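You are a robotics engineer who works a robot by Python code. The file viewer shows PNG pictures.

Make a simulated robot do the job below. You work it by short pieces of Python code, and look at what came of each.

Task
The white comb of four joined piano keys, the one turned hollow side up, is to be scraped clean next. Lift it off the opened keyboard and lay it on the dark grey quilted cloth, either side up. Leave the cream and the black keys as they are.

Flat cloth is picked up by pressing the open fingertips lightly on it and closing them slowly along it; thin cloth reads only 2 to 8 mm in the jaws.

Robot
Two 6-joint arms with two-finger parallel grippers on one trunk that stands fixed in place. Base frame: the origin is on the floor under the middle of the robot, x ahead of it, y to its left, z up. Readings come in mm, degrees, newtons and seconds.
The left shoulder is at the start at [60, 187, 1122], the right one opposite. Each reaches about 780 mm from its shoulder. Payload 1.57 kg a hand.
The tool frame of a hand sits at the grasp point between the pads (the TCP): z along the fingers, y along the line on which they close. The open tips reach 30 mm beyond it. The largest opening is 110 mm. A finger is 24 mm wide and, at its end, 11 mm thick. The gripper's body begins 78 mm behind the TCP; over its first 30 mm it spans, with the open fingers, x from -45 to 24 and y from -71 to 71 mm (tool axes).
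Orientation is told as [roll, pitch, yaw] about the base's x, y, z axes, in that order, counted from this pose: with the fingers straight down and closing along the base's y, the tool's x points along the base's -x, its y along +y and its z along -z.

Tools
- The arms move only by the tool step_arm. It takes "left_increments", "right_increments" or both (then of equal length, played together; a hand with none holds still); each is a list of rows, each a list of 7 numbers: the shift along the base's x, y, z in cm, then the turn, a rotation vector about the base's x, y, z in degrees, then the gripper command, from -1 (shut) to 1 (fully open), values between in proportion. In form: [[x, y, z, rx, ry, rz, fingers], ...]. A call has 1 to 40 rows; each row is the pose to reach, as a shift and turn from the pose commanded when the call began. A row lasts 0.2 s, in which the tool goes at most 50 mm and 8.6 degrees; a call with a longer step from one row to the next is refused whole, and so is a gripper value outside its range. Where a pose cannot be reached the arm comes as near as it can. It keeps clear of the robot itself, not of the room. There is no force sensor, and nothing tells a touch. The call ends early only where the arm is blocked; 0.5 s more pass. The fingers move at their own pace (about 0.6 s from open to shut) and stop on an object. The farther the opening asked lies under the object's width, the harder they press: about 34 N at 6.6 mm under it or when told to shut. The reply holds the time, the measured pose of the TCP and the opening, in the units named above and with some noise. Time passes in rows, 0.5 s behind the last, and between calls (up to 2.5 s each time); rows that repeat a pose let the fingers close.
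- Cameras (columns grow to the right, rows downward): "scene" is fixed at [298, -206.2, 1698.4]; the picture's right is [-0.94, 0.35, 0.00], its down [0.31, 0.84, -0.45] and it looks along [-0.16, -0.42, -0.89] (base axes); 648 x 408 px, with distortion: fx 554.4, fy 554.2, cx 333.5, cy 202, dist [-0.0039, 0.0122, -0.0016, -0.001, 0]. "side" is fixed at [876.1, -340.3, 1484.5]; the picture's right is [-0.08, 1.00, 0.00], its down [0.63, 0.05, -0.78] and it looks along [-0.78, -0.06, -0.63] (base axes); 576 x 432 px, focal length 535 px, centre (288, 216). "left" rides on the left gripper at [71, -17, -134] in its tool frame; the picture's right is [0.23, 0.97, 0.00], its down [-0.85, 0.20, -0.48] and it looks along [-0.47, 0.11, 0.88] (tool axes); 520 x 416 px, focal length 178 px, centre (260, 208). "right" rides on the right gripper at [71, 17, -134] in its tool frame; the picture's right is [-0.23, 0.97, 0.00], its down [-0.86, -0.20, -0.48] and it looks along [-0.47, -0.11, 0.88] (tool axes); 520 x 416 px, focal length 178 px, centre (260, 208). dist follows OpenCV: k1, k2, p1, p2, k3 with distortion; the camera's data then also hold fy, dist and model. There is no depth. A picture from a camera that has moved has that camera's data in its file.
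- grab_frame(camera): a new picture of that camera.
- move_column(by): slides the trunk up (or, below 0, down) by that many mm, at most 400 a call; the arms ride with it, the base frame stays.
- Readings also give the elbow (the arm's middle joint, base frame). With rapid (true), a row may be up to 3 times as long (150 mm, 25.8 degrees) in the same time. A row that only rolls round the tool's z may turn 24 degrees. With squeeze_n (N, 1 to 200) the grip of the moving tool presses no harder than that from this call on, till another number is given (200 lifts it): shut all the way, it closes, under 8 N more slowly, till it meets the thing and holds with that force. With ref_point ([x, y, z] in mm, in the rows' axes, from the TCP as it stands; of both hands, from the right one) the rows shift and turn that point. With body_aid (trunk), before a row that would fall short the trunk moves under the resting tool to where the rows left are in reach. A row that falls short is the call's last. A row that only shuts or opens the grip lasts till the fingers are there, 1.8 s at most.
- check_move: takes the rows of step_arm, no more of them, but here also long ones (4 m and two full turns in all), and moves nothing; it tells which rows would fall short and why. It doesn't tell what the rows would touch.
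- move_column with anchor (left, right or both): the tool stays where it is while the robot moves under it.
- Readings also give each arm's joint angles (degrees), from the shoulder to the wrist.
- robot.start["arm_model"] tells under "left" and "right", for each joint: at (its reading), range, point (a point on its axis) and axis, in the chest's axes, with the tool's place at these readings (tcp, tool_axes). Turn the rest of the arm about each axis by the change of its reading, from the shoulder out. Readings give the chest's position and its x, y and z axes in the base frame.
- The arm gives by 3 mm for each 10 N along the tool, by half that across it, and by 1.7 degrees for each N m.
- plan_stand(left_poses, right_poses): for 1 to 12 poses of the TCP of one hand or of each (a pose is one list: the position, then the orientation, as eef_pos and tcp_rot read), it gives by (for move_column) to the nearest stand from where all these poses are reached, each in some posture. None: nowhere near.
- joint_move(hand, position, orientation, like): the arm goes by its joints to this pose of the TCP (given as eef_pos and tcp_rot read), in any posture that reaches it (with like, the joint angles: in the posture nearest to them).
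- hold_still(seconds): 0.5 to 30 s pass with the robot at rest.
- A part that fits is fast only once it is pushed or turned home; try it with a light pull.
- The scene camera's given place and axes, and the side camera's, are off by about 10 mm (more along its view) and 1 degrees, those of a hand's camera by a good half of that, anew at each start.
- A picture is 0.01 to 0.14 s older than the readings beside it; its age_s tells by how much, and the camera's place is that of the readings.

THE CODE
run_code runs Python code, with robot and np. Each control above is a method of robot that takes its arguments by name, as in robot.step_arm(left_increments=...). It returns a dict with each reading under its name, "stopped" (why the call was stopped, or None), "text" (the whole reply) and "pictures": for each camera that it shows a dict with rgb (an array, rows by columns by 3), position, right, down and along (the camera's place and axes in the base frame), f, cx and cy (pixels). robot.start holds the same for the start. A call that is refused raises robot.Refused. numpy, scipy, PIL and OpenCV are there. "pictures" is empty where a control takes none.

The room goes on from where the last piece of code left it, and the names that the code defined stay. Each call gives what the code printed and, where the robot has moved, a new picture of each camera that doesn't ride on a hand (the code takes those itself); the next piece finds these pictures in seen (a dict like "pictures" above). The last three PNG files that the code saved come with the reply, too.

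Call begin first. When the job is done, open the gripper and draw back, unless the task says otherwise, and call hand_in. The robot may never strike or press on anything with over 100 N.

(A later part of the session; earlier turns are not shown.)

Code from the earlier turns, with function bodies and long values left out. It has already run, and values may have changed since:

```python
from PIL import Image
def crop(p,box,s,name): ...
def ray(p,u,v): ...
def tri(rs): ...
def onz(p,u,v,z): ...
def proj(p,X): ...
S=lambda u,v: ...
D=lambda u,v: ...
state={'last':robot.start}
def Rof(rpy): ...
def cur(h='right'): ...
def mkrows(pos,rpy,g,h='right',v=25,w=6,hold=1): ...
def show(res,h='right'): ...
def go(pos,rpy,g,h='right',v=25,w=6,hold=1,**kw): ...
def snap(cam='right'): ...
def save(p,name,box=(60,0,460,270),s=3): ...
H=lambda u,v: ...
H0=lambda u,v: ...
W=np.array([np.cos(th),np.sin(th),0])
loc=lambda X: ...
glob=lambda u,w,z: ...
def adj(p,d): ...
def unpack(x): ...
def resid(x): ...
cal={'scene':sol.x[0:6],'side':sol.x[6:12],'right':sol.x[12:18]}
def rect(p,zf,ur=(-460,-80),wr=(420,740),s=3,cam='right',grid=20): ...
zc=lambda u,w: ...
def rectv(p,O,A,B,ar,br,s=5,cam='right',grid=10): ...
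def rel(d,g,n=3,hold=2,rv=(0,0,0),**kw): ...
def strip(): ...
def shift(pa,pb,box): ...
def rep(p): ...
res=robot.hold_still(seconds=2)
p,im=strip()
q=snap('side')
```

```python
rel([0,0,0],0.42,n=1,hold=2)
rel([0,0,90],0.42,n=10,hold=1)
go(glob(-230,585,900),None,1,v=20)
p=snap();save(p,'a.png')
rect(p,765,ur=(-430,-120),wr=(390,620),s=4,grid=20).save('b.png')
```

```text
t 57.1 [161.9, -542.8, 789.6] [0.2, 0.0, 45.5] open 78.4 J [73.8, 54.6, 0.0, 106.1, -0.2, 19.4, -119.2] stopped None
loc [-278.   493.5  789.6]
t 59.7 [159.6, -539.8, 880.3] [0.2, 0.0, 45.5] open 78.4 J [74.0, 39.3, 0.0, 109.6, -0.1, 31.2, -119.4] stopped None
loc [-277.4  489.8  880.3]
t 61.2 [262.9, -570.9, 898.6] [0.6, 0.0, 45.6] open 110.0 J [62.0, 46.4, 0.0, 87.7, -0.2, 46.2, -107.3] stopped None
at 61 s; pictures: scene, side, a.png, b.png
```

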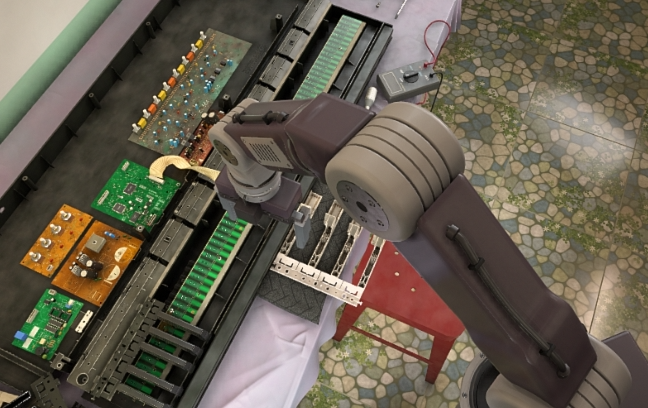

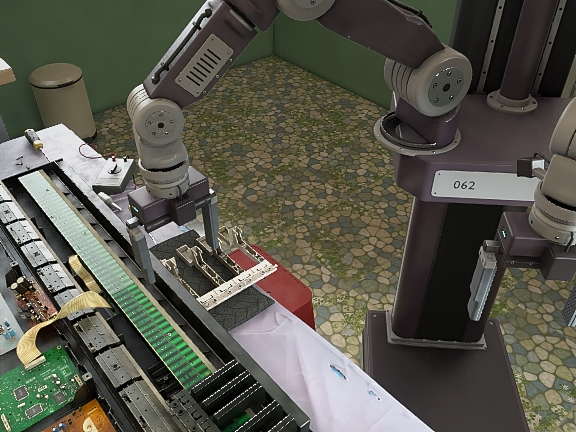

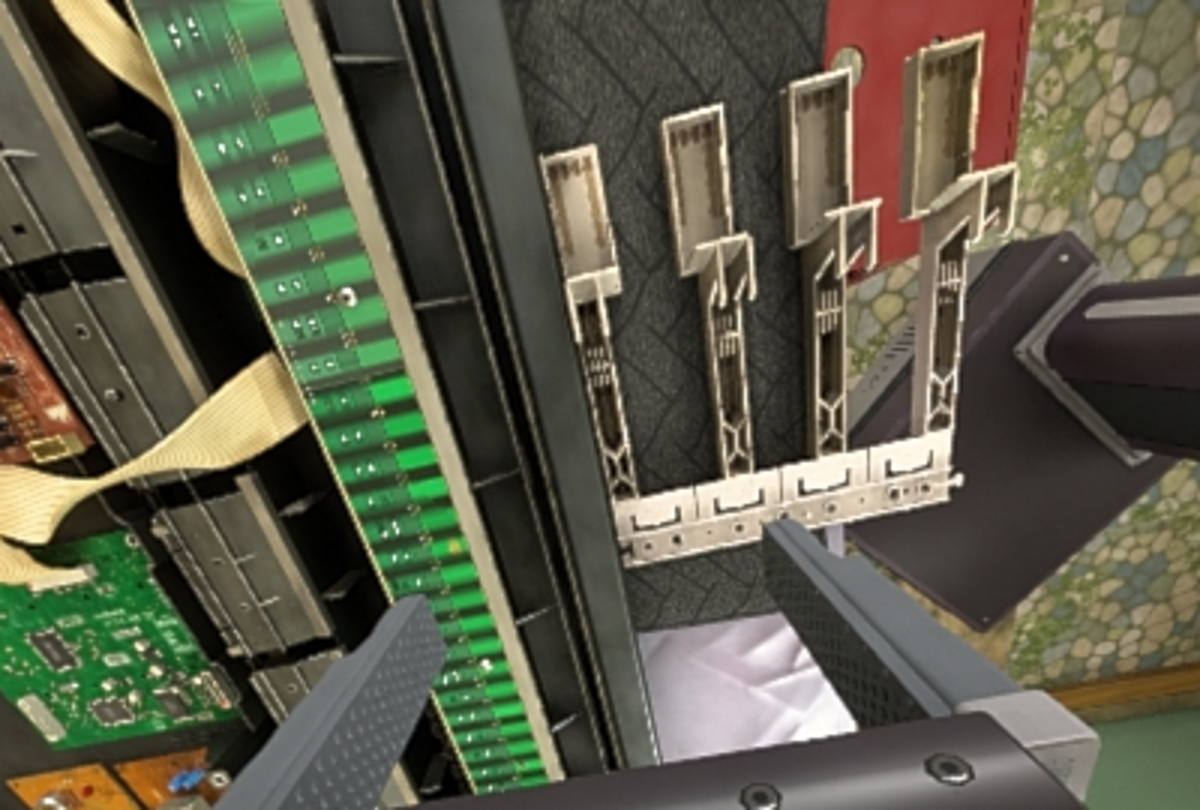

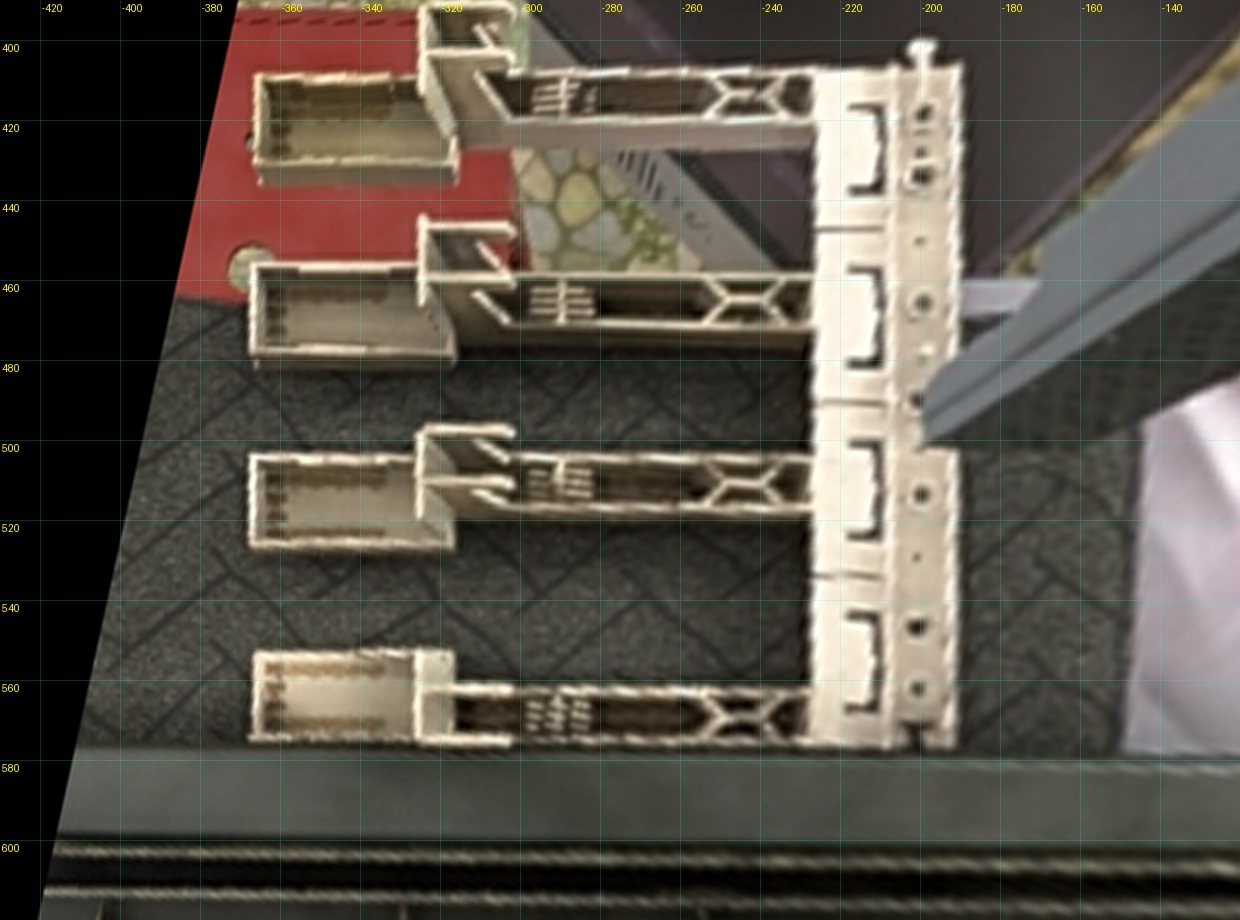

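```python
go(glob(-275,590,852),[0,0,45.2],0.3,v=15)
p=snap();print(loc(adj(p,cal['right'])['position']))
im=rect(p,765,ur=(-430,-130),wr=(540,610),s=4,grid=100)
a=np.asarray(im).astype(float);a=(255*(a/255)**0.5).astype('uint8');Image.fromarray(a).save('b.png')
im=rect(p,765,ur=(-400,-300),wr=(545,600),s=10,grid=100)
a=np.asarray(im).astype(float);a=(255*(a/255)**0.5).astype('uint8');Image.fromarray(a).save('a.png')
```

```text
t 63.3 [232.9, -609.9, 851.0] [-0.2, 0.2, 45.1] open 74.0 J [67.6, 55.6, 0.0, 80.7, -0.2, 43.2, -112.6] stopped None
[-351.2  574.8  986.4]
at 63 s; pictures: scene, side, b.png, a.png
```

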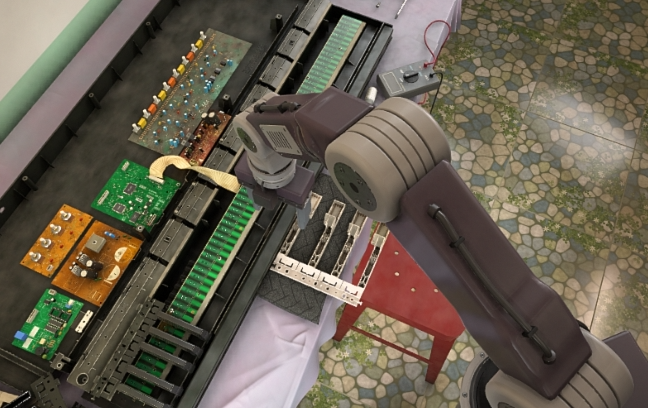

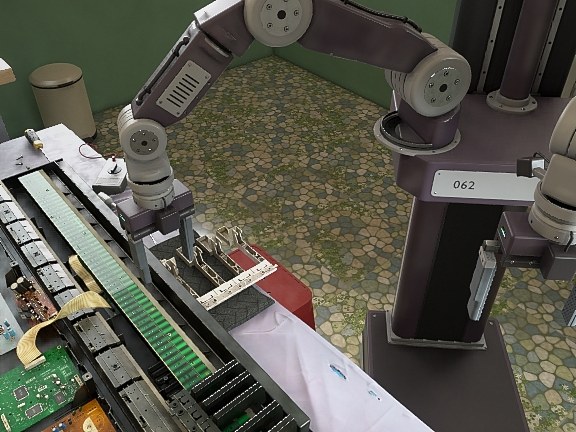

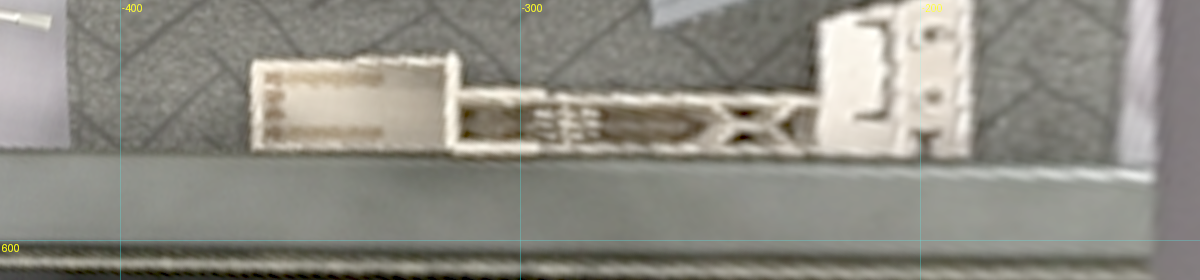

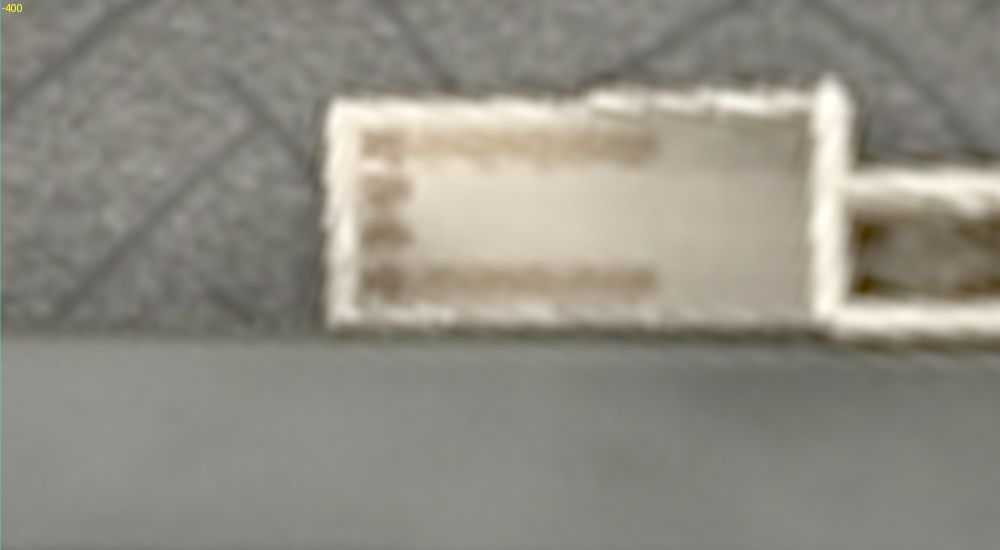

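```python
go(glob(-276.5,489,860),[0.2,0,45.3],0.42,v=15)
go(glob(-276.5,489,810),[0.2,0,45.3],0.42,v=10);print(loc(cur()[0]))
go(glob(-276.5,489,790),[0.2,0,45.3],0.42,v=5,hold=2);print(loc(cur()[0]))
p,im=strip();rep(p);save(p,'a.png');pb=p
rect(p,757,ur=(-430,-210),wr=(400,620),s=4,grid=10).save('b.png')
```

```text
t 65.1 [158.6, -538.3, 860.6] [0.0, 0.1, 45.7] open 77.9 J [74.2, 41.9, 0.0, 110.3, -0.1, 27.7, -119.7] stopped None
t 66.6 [160.9, -539.3, 810.7] [0.3, 0.0, 45.1] open 77.9 J [73.9, 50.7, 0.0, 108.0, -0.3, 21.5, -118.7] stopped None
[-276.2  490.4  810.7]
t 68.1 [159.6, -536.8, 790.6] [0.3, 0.0, 45.1] open 77.9 J [74.0, 54.1, 0.0, 107.2, -0.4, 18.9, -118.7] stopped None
[-275.3  487.7  790.6]
{'k1': (-5.125, -0.25, 0.91), 'k2': (-3.75, -0.125, 0.96), 'k3': (-4.375, -0.625, 0.93), 'k4': (-4.875, -0.75, 0.95)}
at 68 s; pictures: scene, side, a.png, b.png
```

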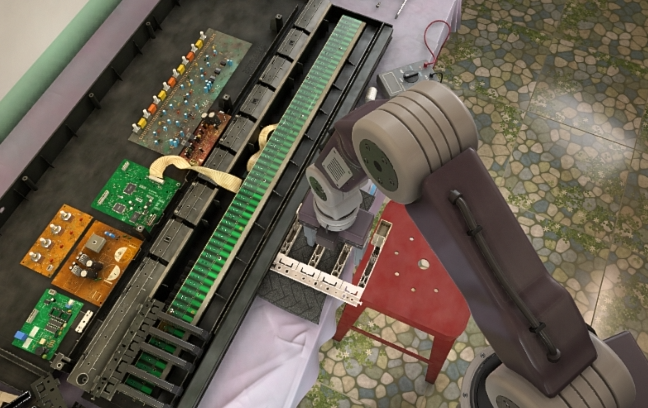

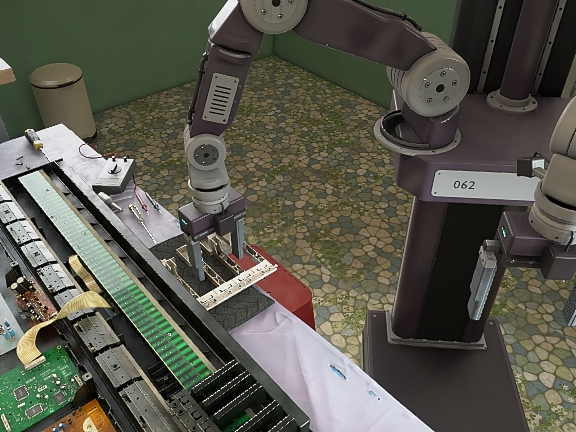

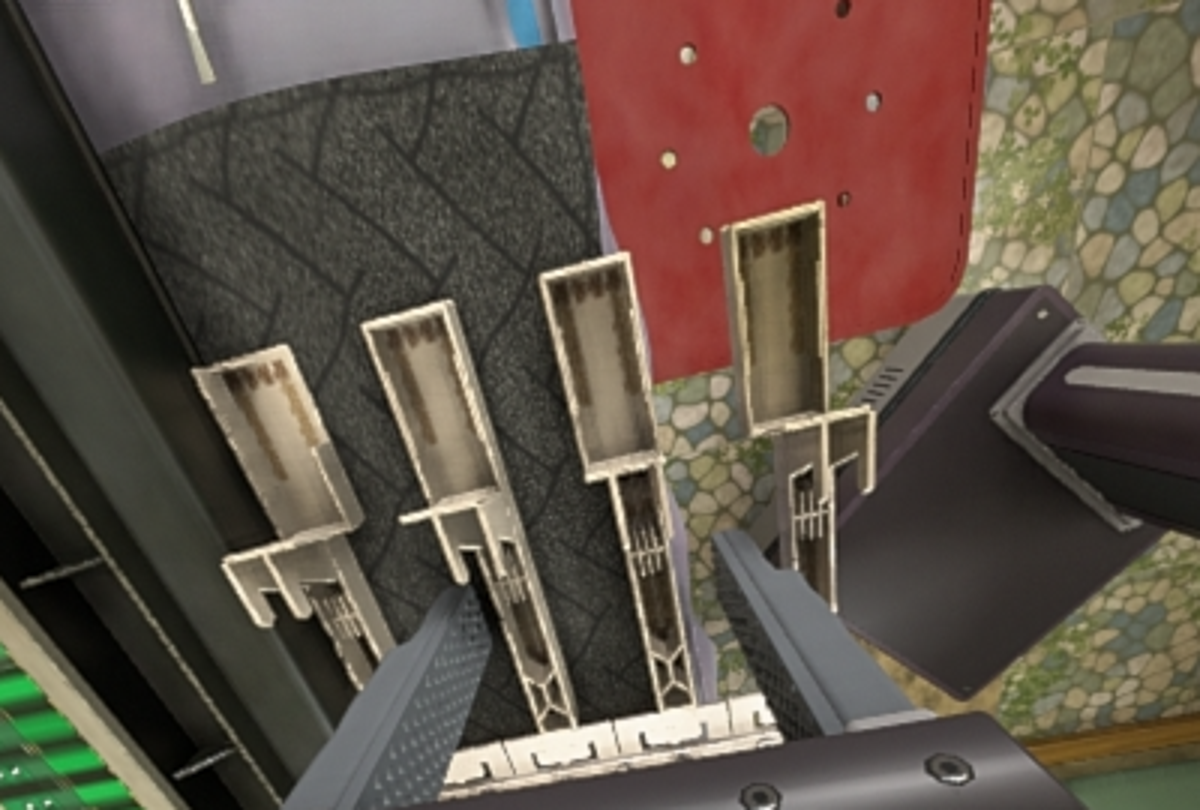

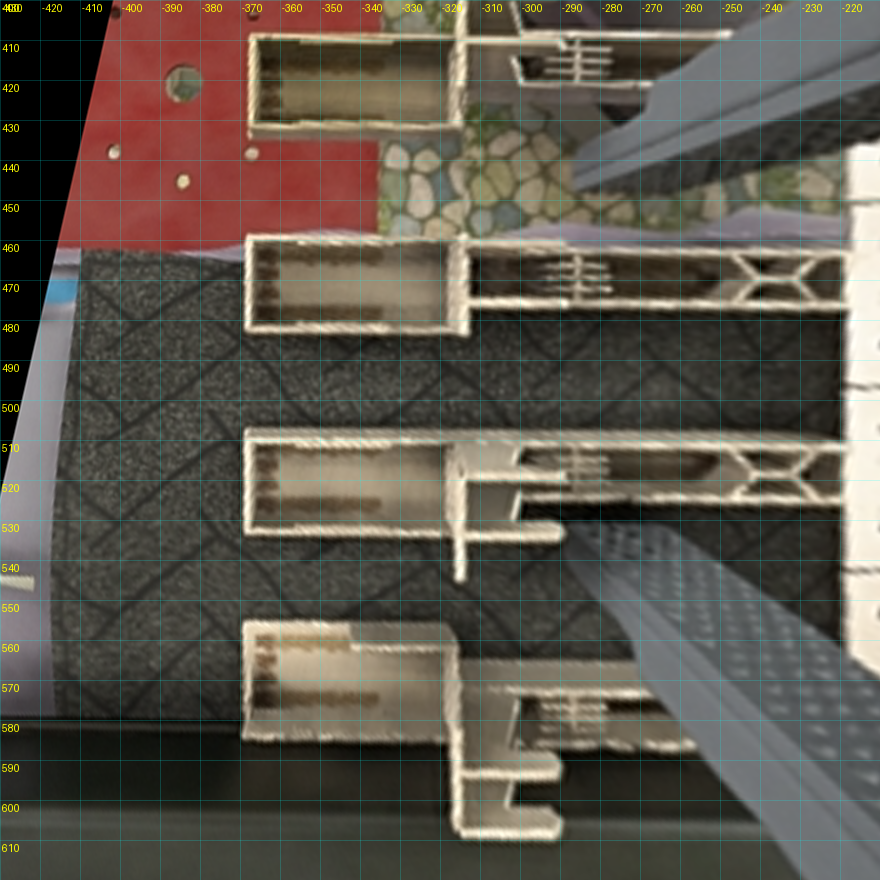

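```python
rel([0,0,0],0.24,n=1,hold=2)
rel([0,0,0],-1,n=1,hold=4,squeeze_n=6)
p,im=strip();rep(p)
rel([0,0,0],0.2,n=1,hold=4)
p,im=strip();rep(p)
res=robot.hold_still(seconds=2);state['last']=res
p,im=strip();rep(p);save(p,'a.png')
rect(p,757,ur=(-430,-210),wr=(400,620),s=4,grid=10).save('b.png')
```

```text
t 70.0 [159.7, -537.4, 789.3] [0.3, -0.4, 45.0] open 67.9 J [74.2, 54.3, 0.0, 107.0, 0.6, 18.9, -119.8] stopped None
loc [-275.6  488.2  789.3]
t 72.0 [159.4, -537.5, 789.6] [0.2, -0.4, 45.0] open 57.5 J [74.2, 54.3, 0.0, 106.9, 0.6, 19.2, -119.8] stopped None
loc [-275.9  488.   789.6]
{'k1': (-2.25, -1.125, 0.94), 'k2': (-0.25, -0.75, 0.96), 'k3': (0.125, -1.0, 0.96), 'k4': (0.625, -1.375, 0.91)}
t 73.4 [159.6, -537.8, 789.5] [0.4, -0.4, 44.9] open 66.0 J [74.2, 54.3, 0.0, 106.7, 0.5, 19.4, -119.7] stopped None
loc [-276.   488.4  789.5]
{'k1': (-1.875, -1.25, 0.95), 'k2': (0.5, -0.875, 0.96), 'k3': (0.75, -1.125, 0.95), 'k4': (0.75, -1.0, 0.93)}
{'k1': (-1.875, -1.25, 0.94), 'k2': (0.5, -0.875, 0.96), 'k3': (0.75, -1.125, 0.95), 'k4': (0.75, -1.0, 0.92)}
at 75 s; pictures: scene, side, a.png, b.png
```

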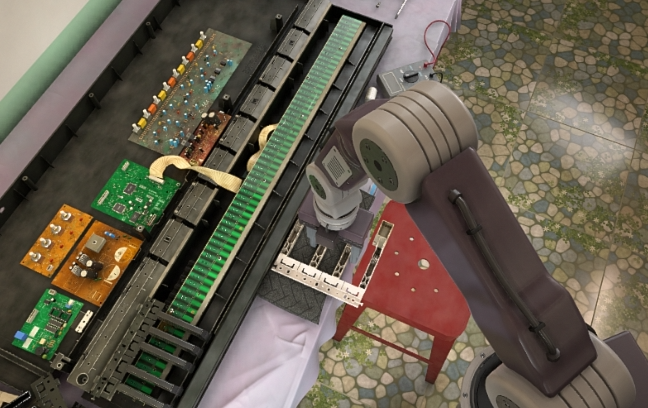

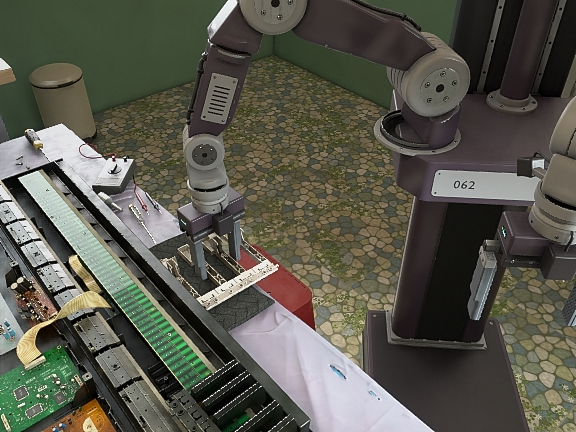

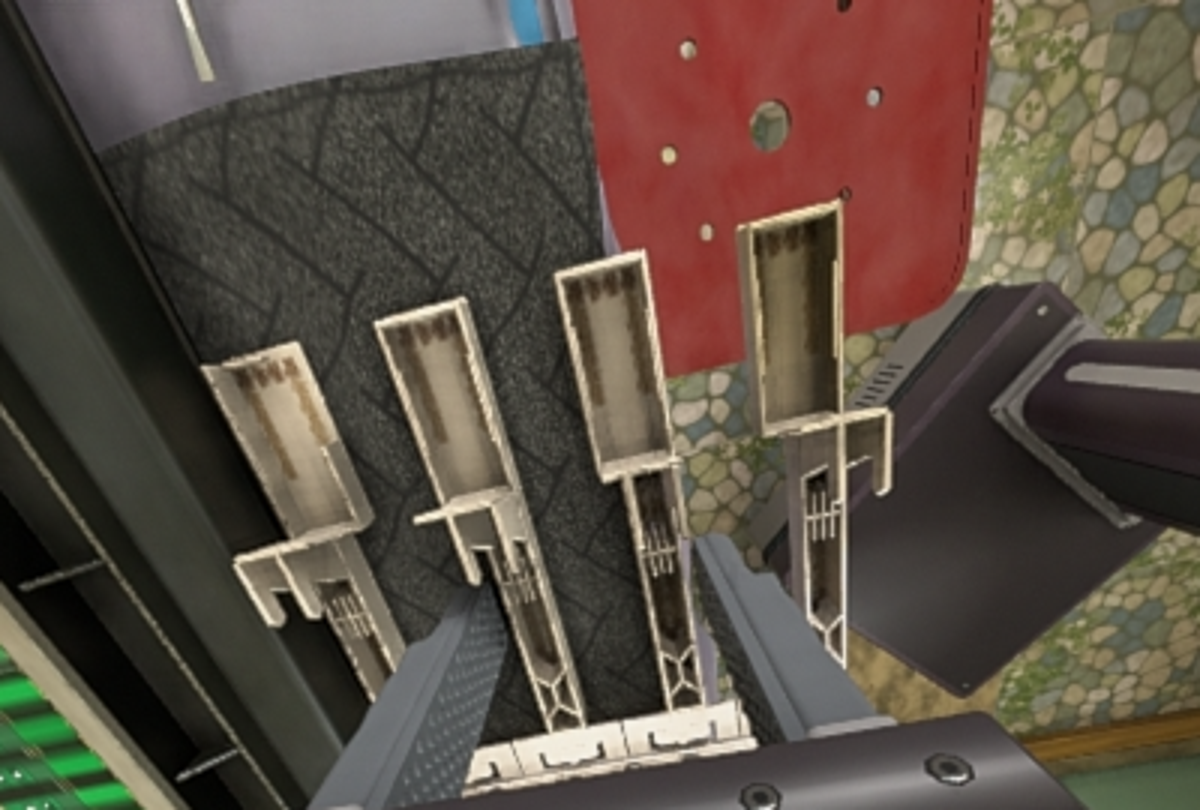

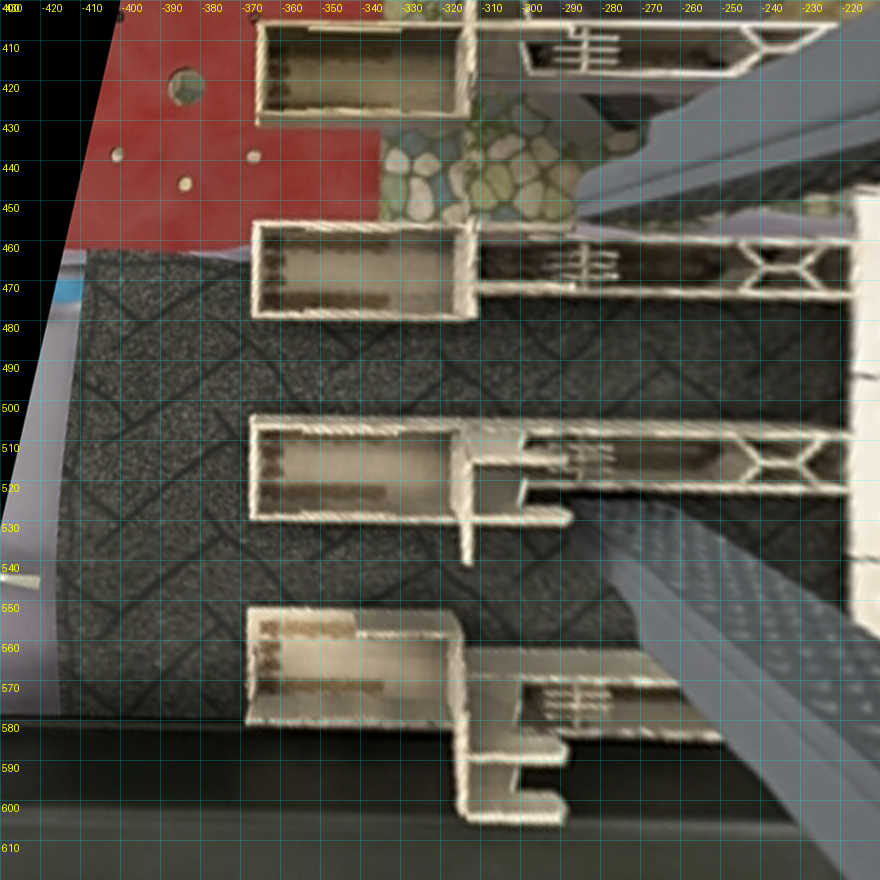

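```python
rel([0,0,0],0.42,n=1,hold=2)
rel([0,0,80],0.42,n=9,hold=1)
go(glob(-260,590,870),[0,0,45.2],1,v=20)
p=snap()
rect(p,765,ur=(-430,-120),wr=(390,620),s=4,grid=20).save('a.png')
go(glob(-280,540,1000),None,1,v=25)
go([67,-520,1040],[0,0,0],1,v=25)
q1=snap('scene')
res=robot.hold_still(seconds=5);state['last']=res
q2=snap('scene');crop(q2,(190,100,410,340),5,'b.png')
print(shift(q1,q2,(268,195,395,308)))
q=snap('side');crop(q,(40,190,320,360),4,'c.png')
```

```text
t 76.4 [159.6, -537.1, 789.6] [0.4, -0.1, 45.0] open 78.3 J [74.0, 54.2, 0.0, 107.3, -0.4, 18.7, -118.6] stopped None
loc [-275.5  487.9  789.6]
t 78.7 [160.0, -539.2, 870.6] [0.3, -0.1, 45.0] open 78.3 J [74.0, 40.6, 0.0, 110.0, -0.3, 29.5, -118.8] stopped None
loc [-276.7  489.7  870.6]
t 80.3 [244.7, -595.6, 868.0] [0.1, -0.2, 45.0] open 110.1 J [65.8, 52.4, 0.0, 83.3, 0.2, 44.3, -111.0] stopped None
t 82.1 [192.2, -577.6, 1000.5] [-0.1, -0.2, 45.7] open 110.1 J [71.3, 31.6, 0.0, 89.9, 0.3, 58.5, -117.0] stopped None
t 84.3 [67.4, -520.0, 1040.4] [-0.3, 0.0, -0.3] open 110.1 J [88.7, 13.4, 0.0, 109.2, 0.0, 57.1, -88.4] stopped None
(0.0, 0.0, 1.0)
at 89 s; pictures: scene, side, a.png, b.png, c.png
```

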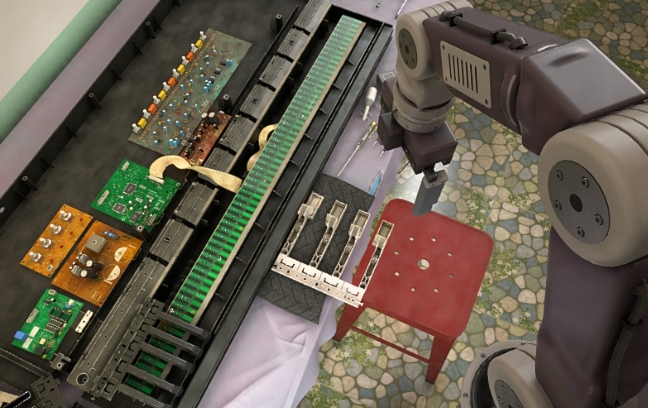

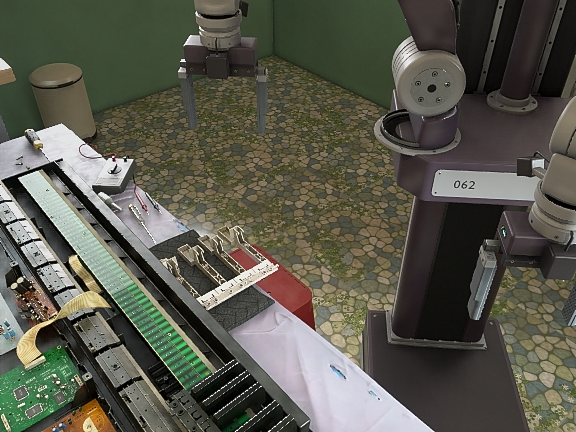

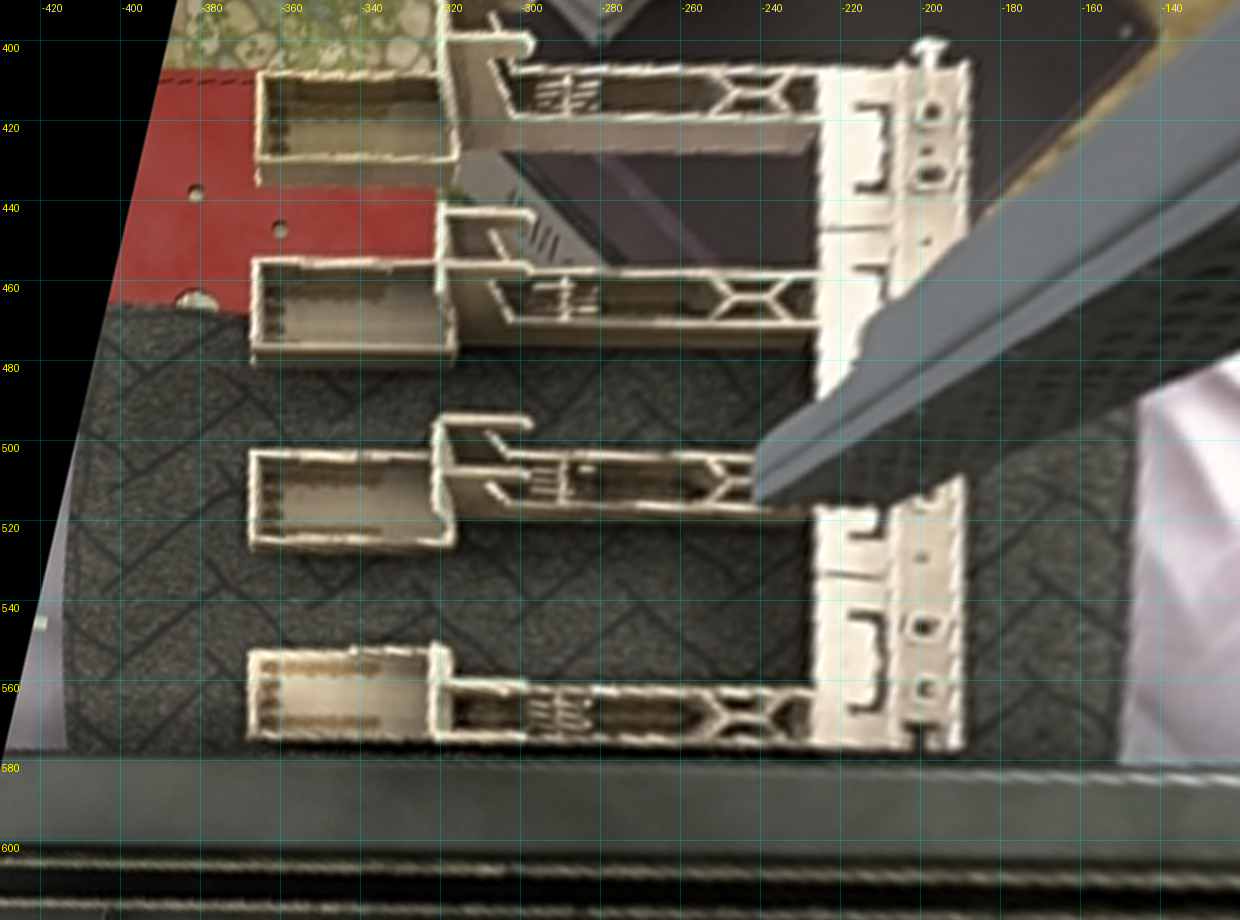

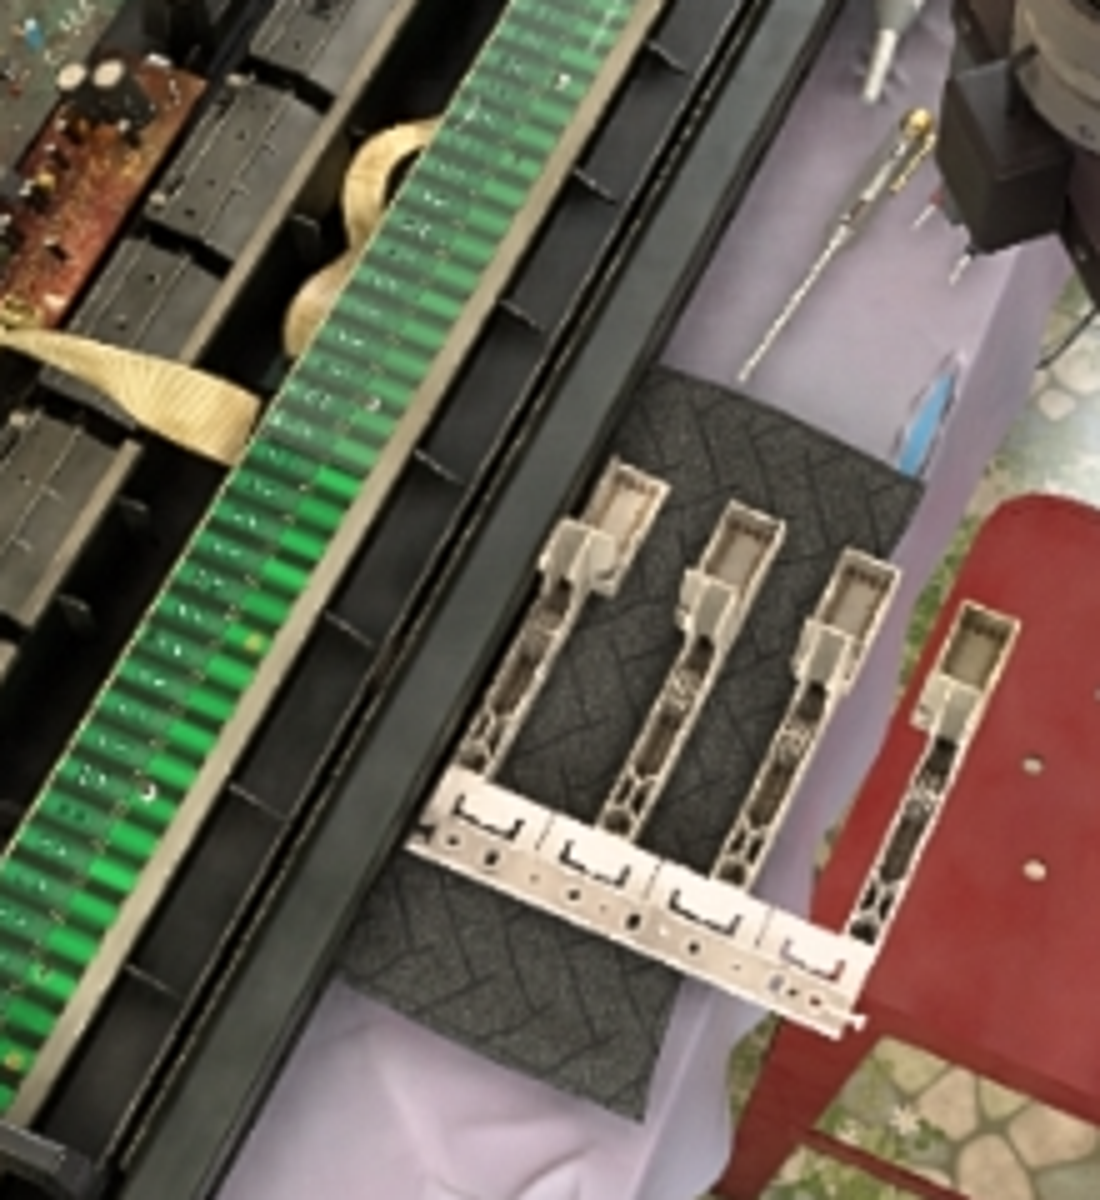

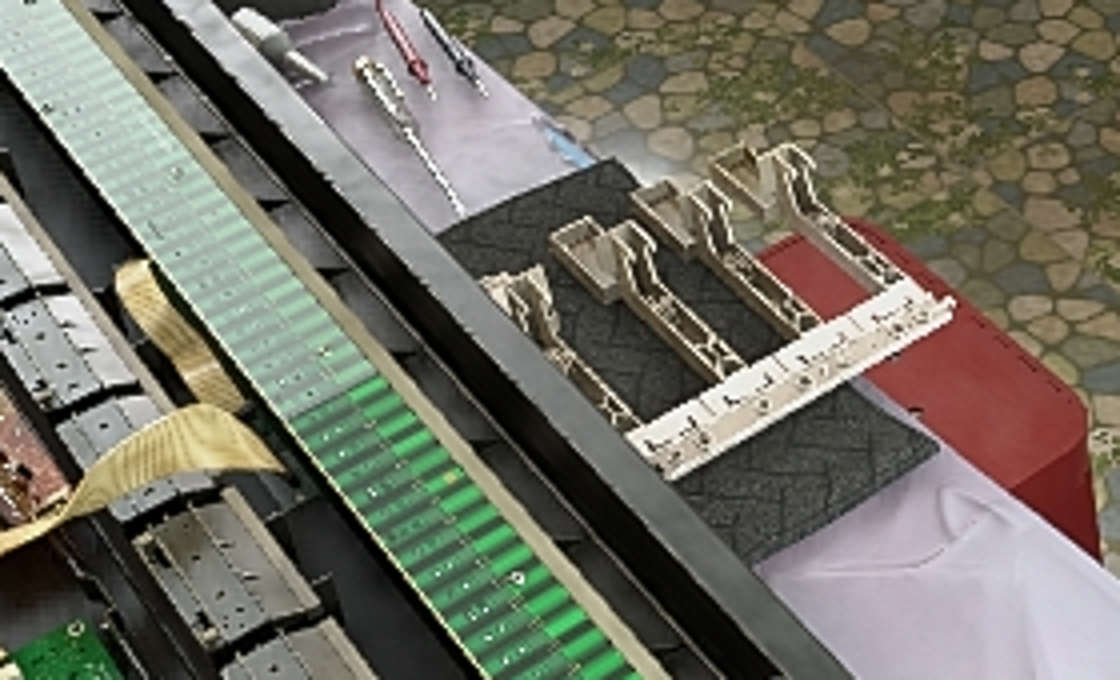

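Request:
hand_in()

```text
Handed in.
```

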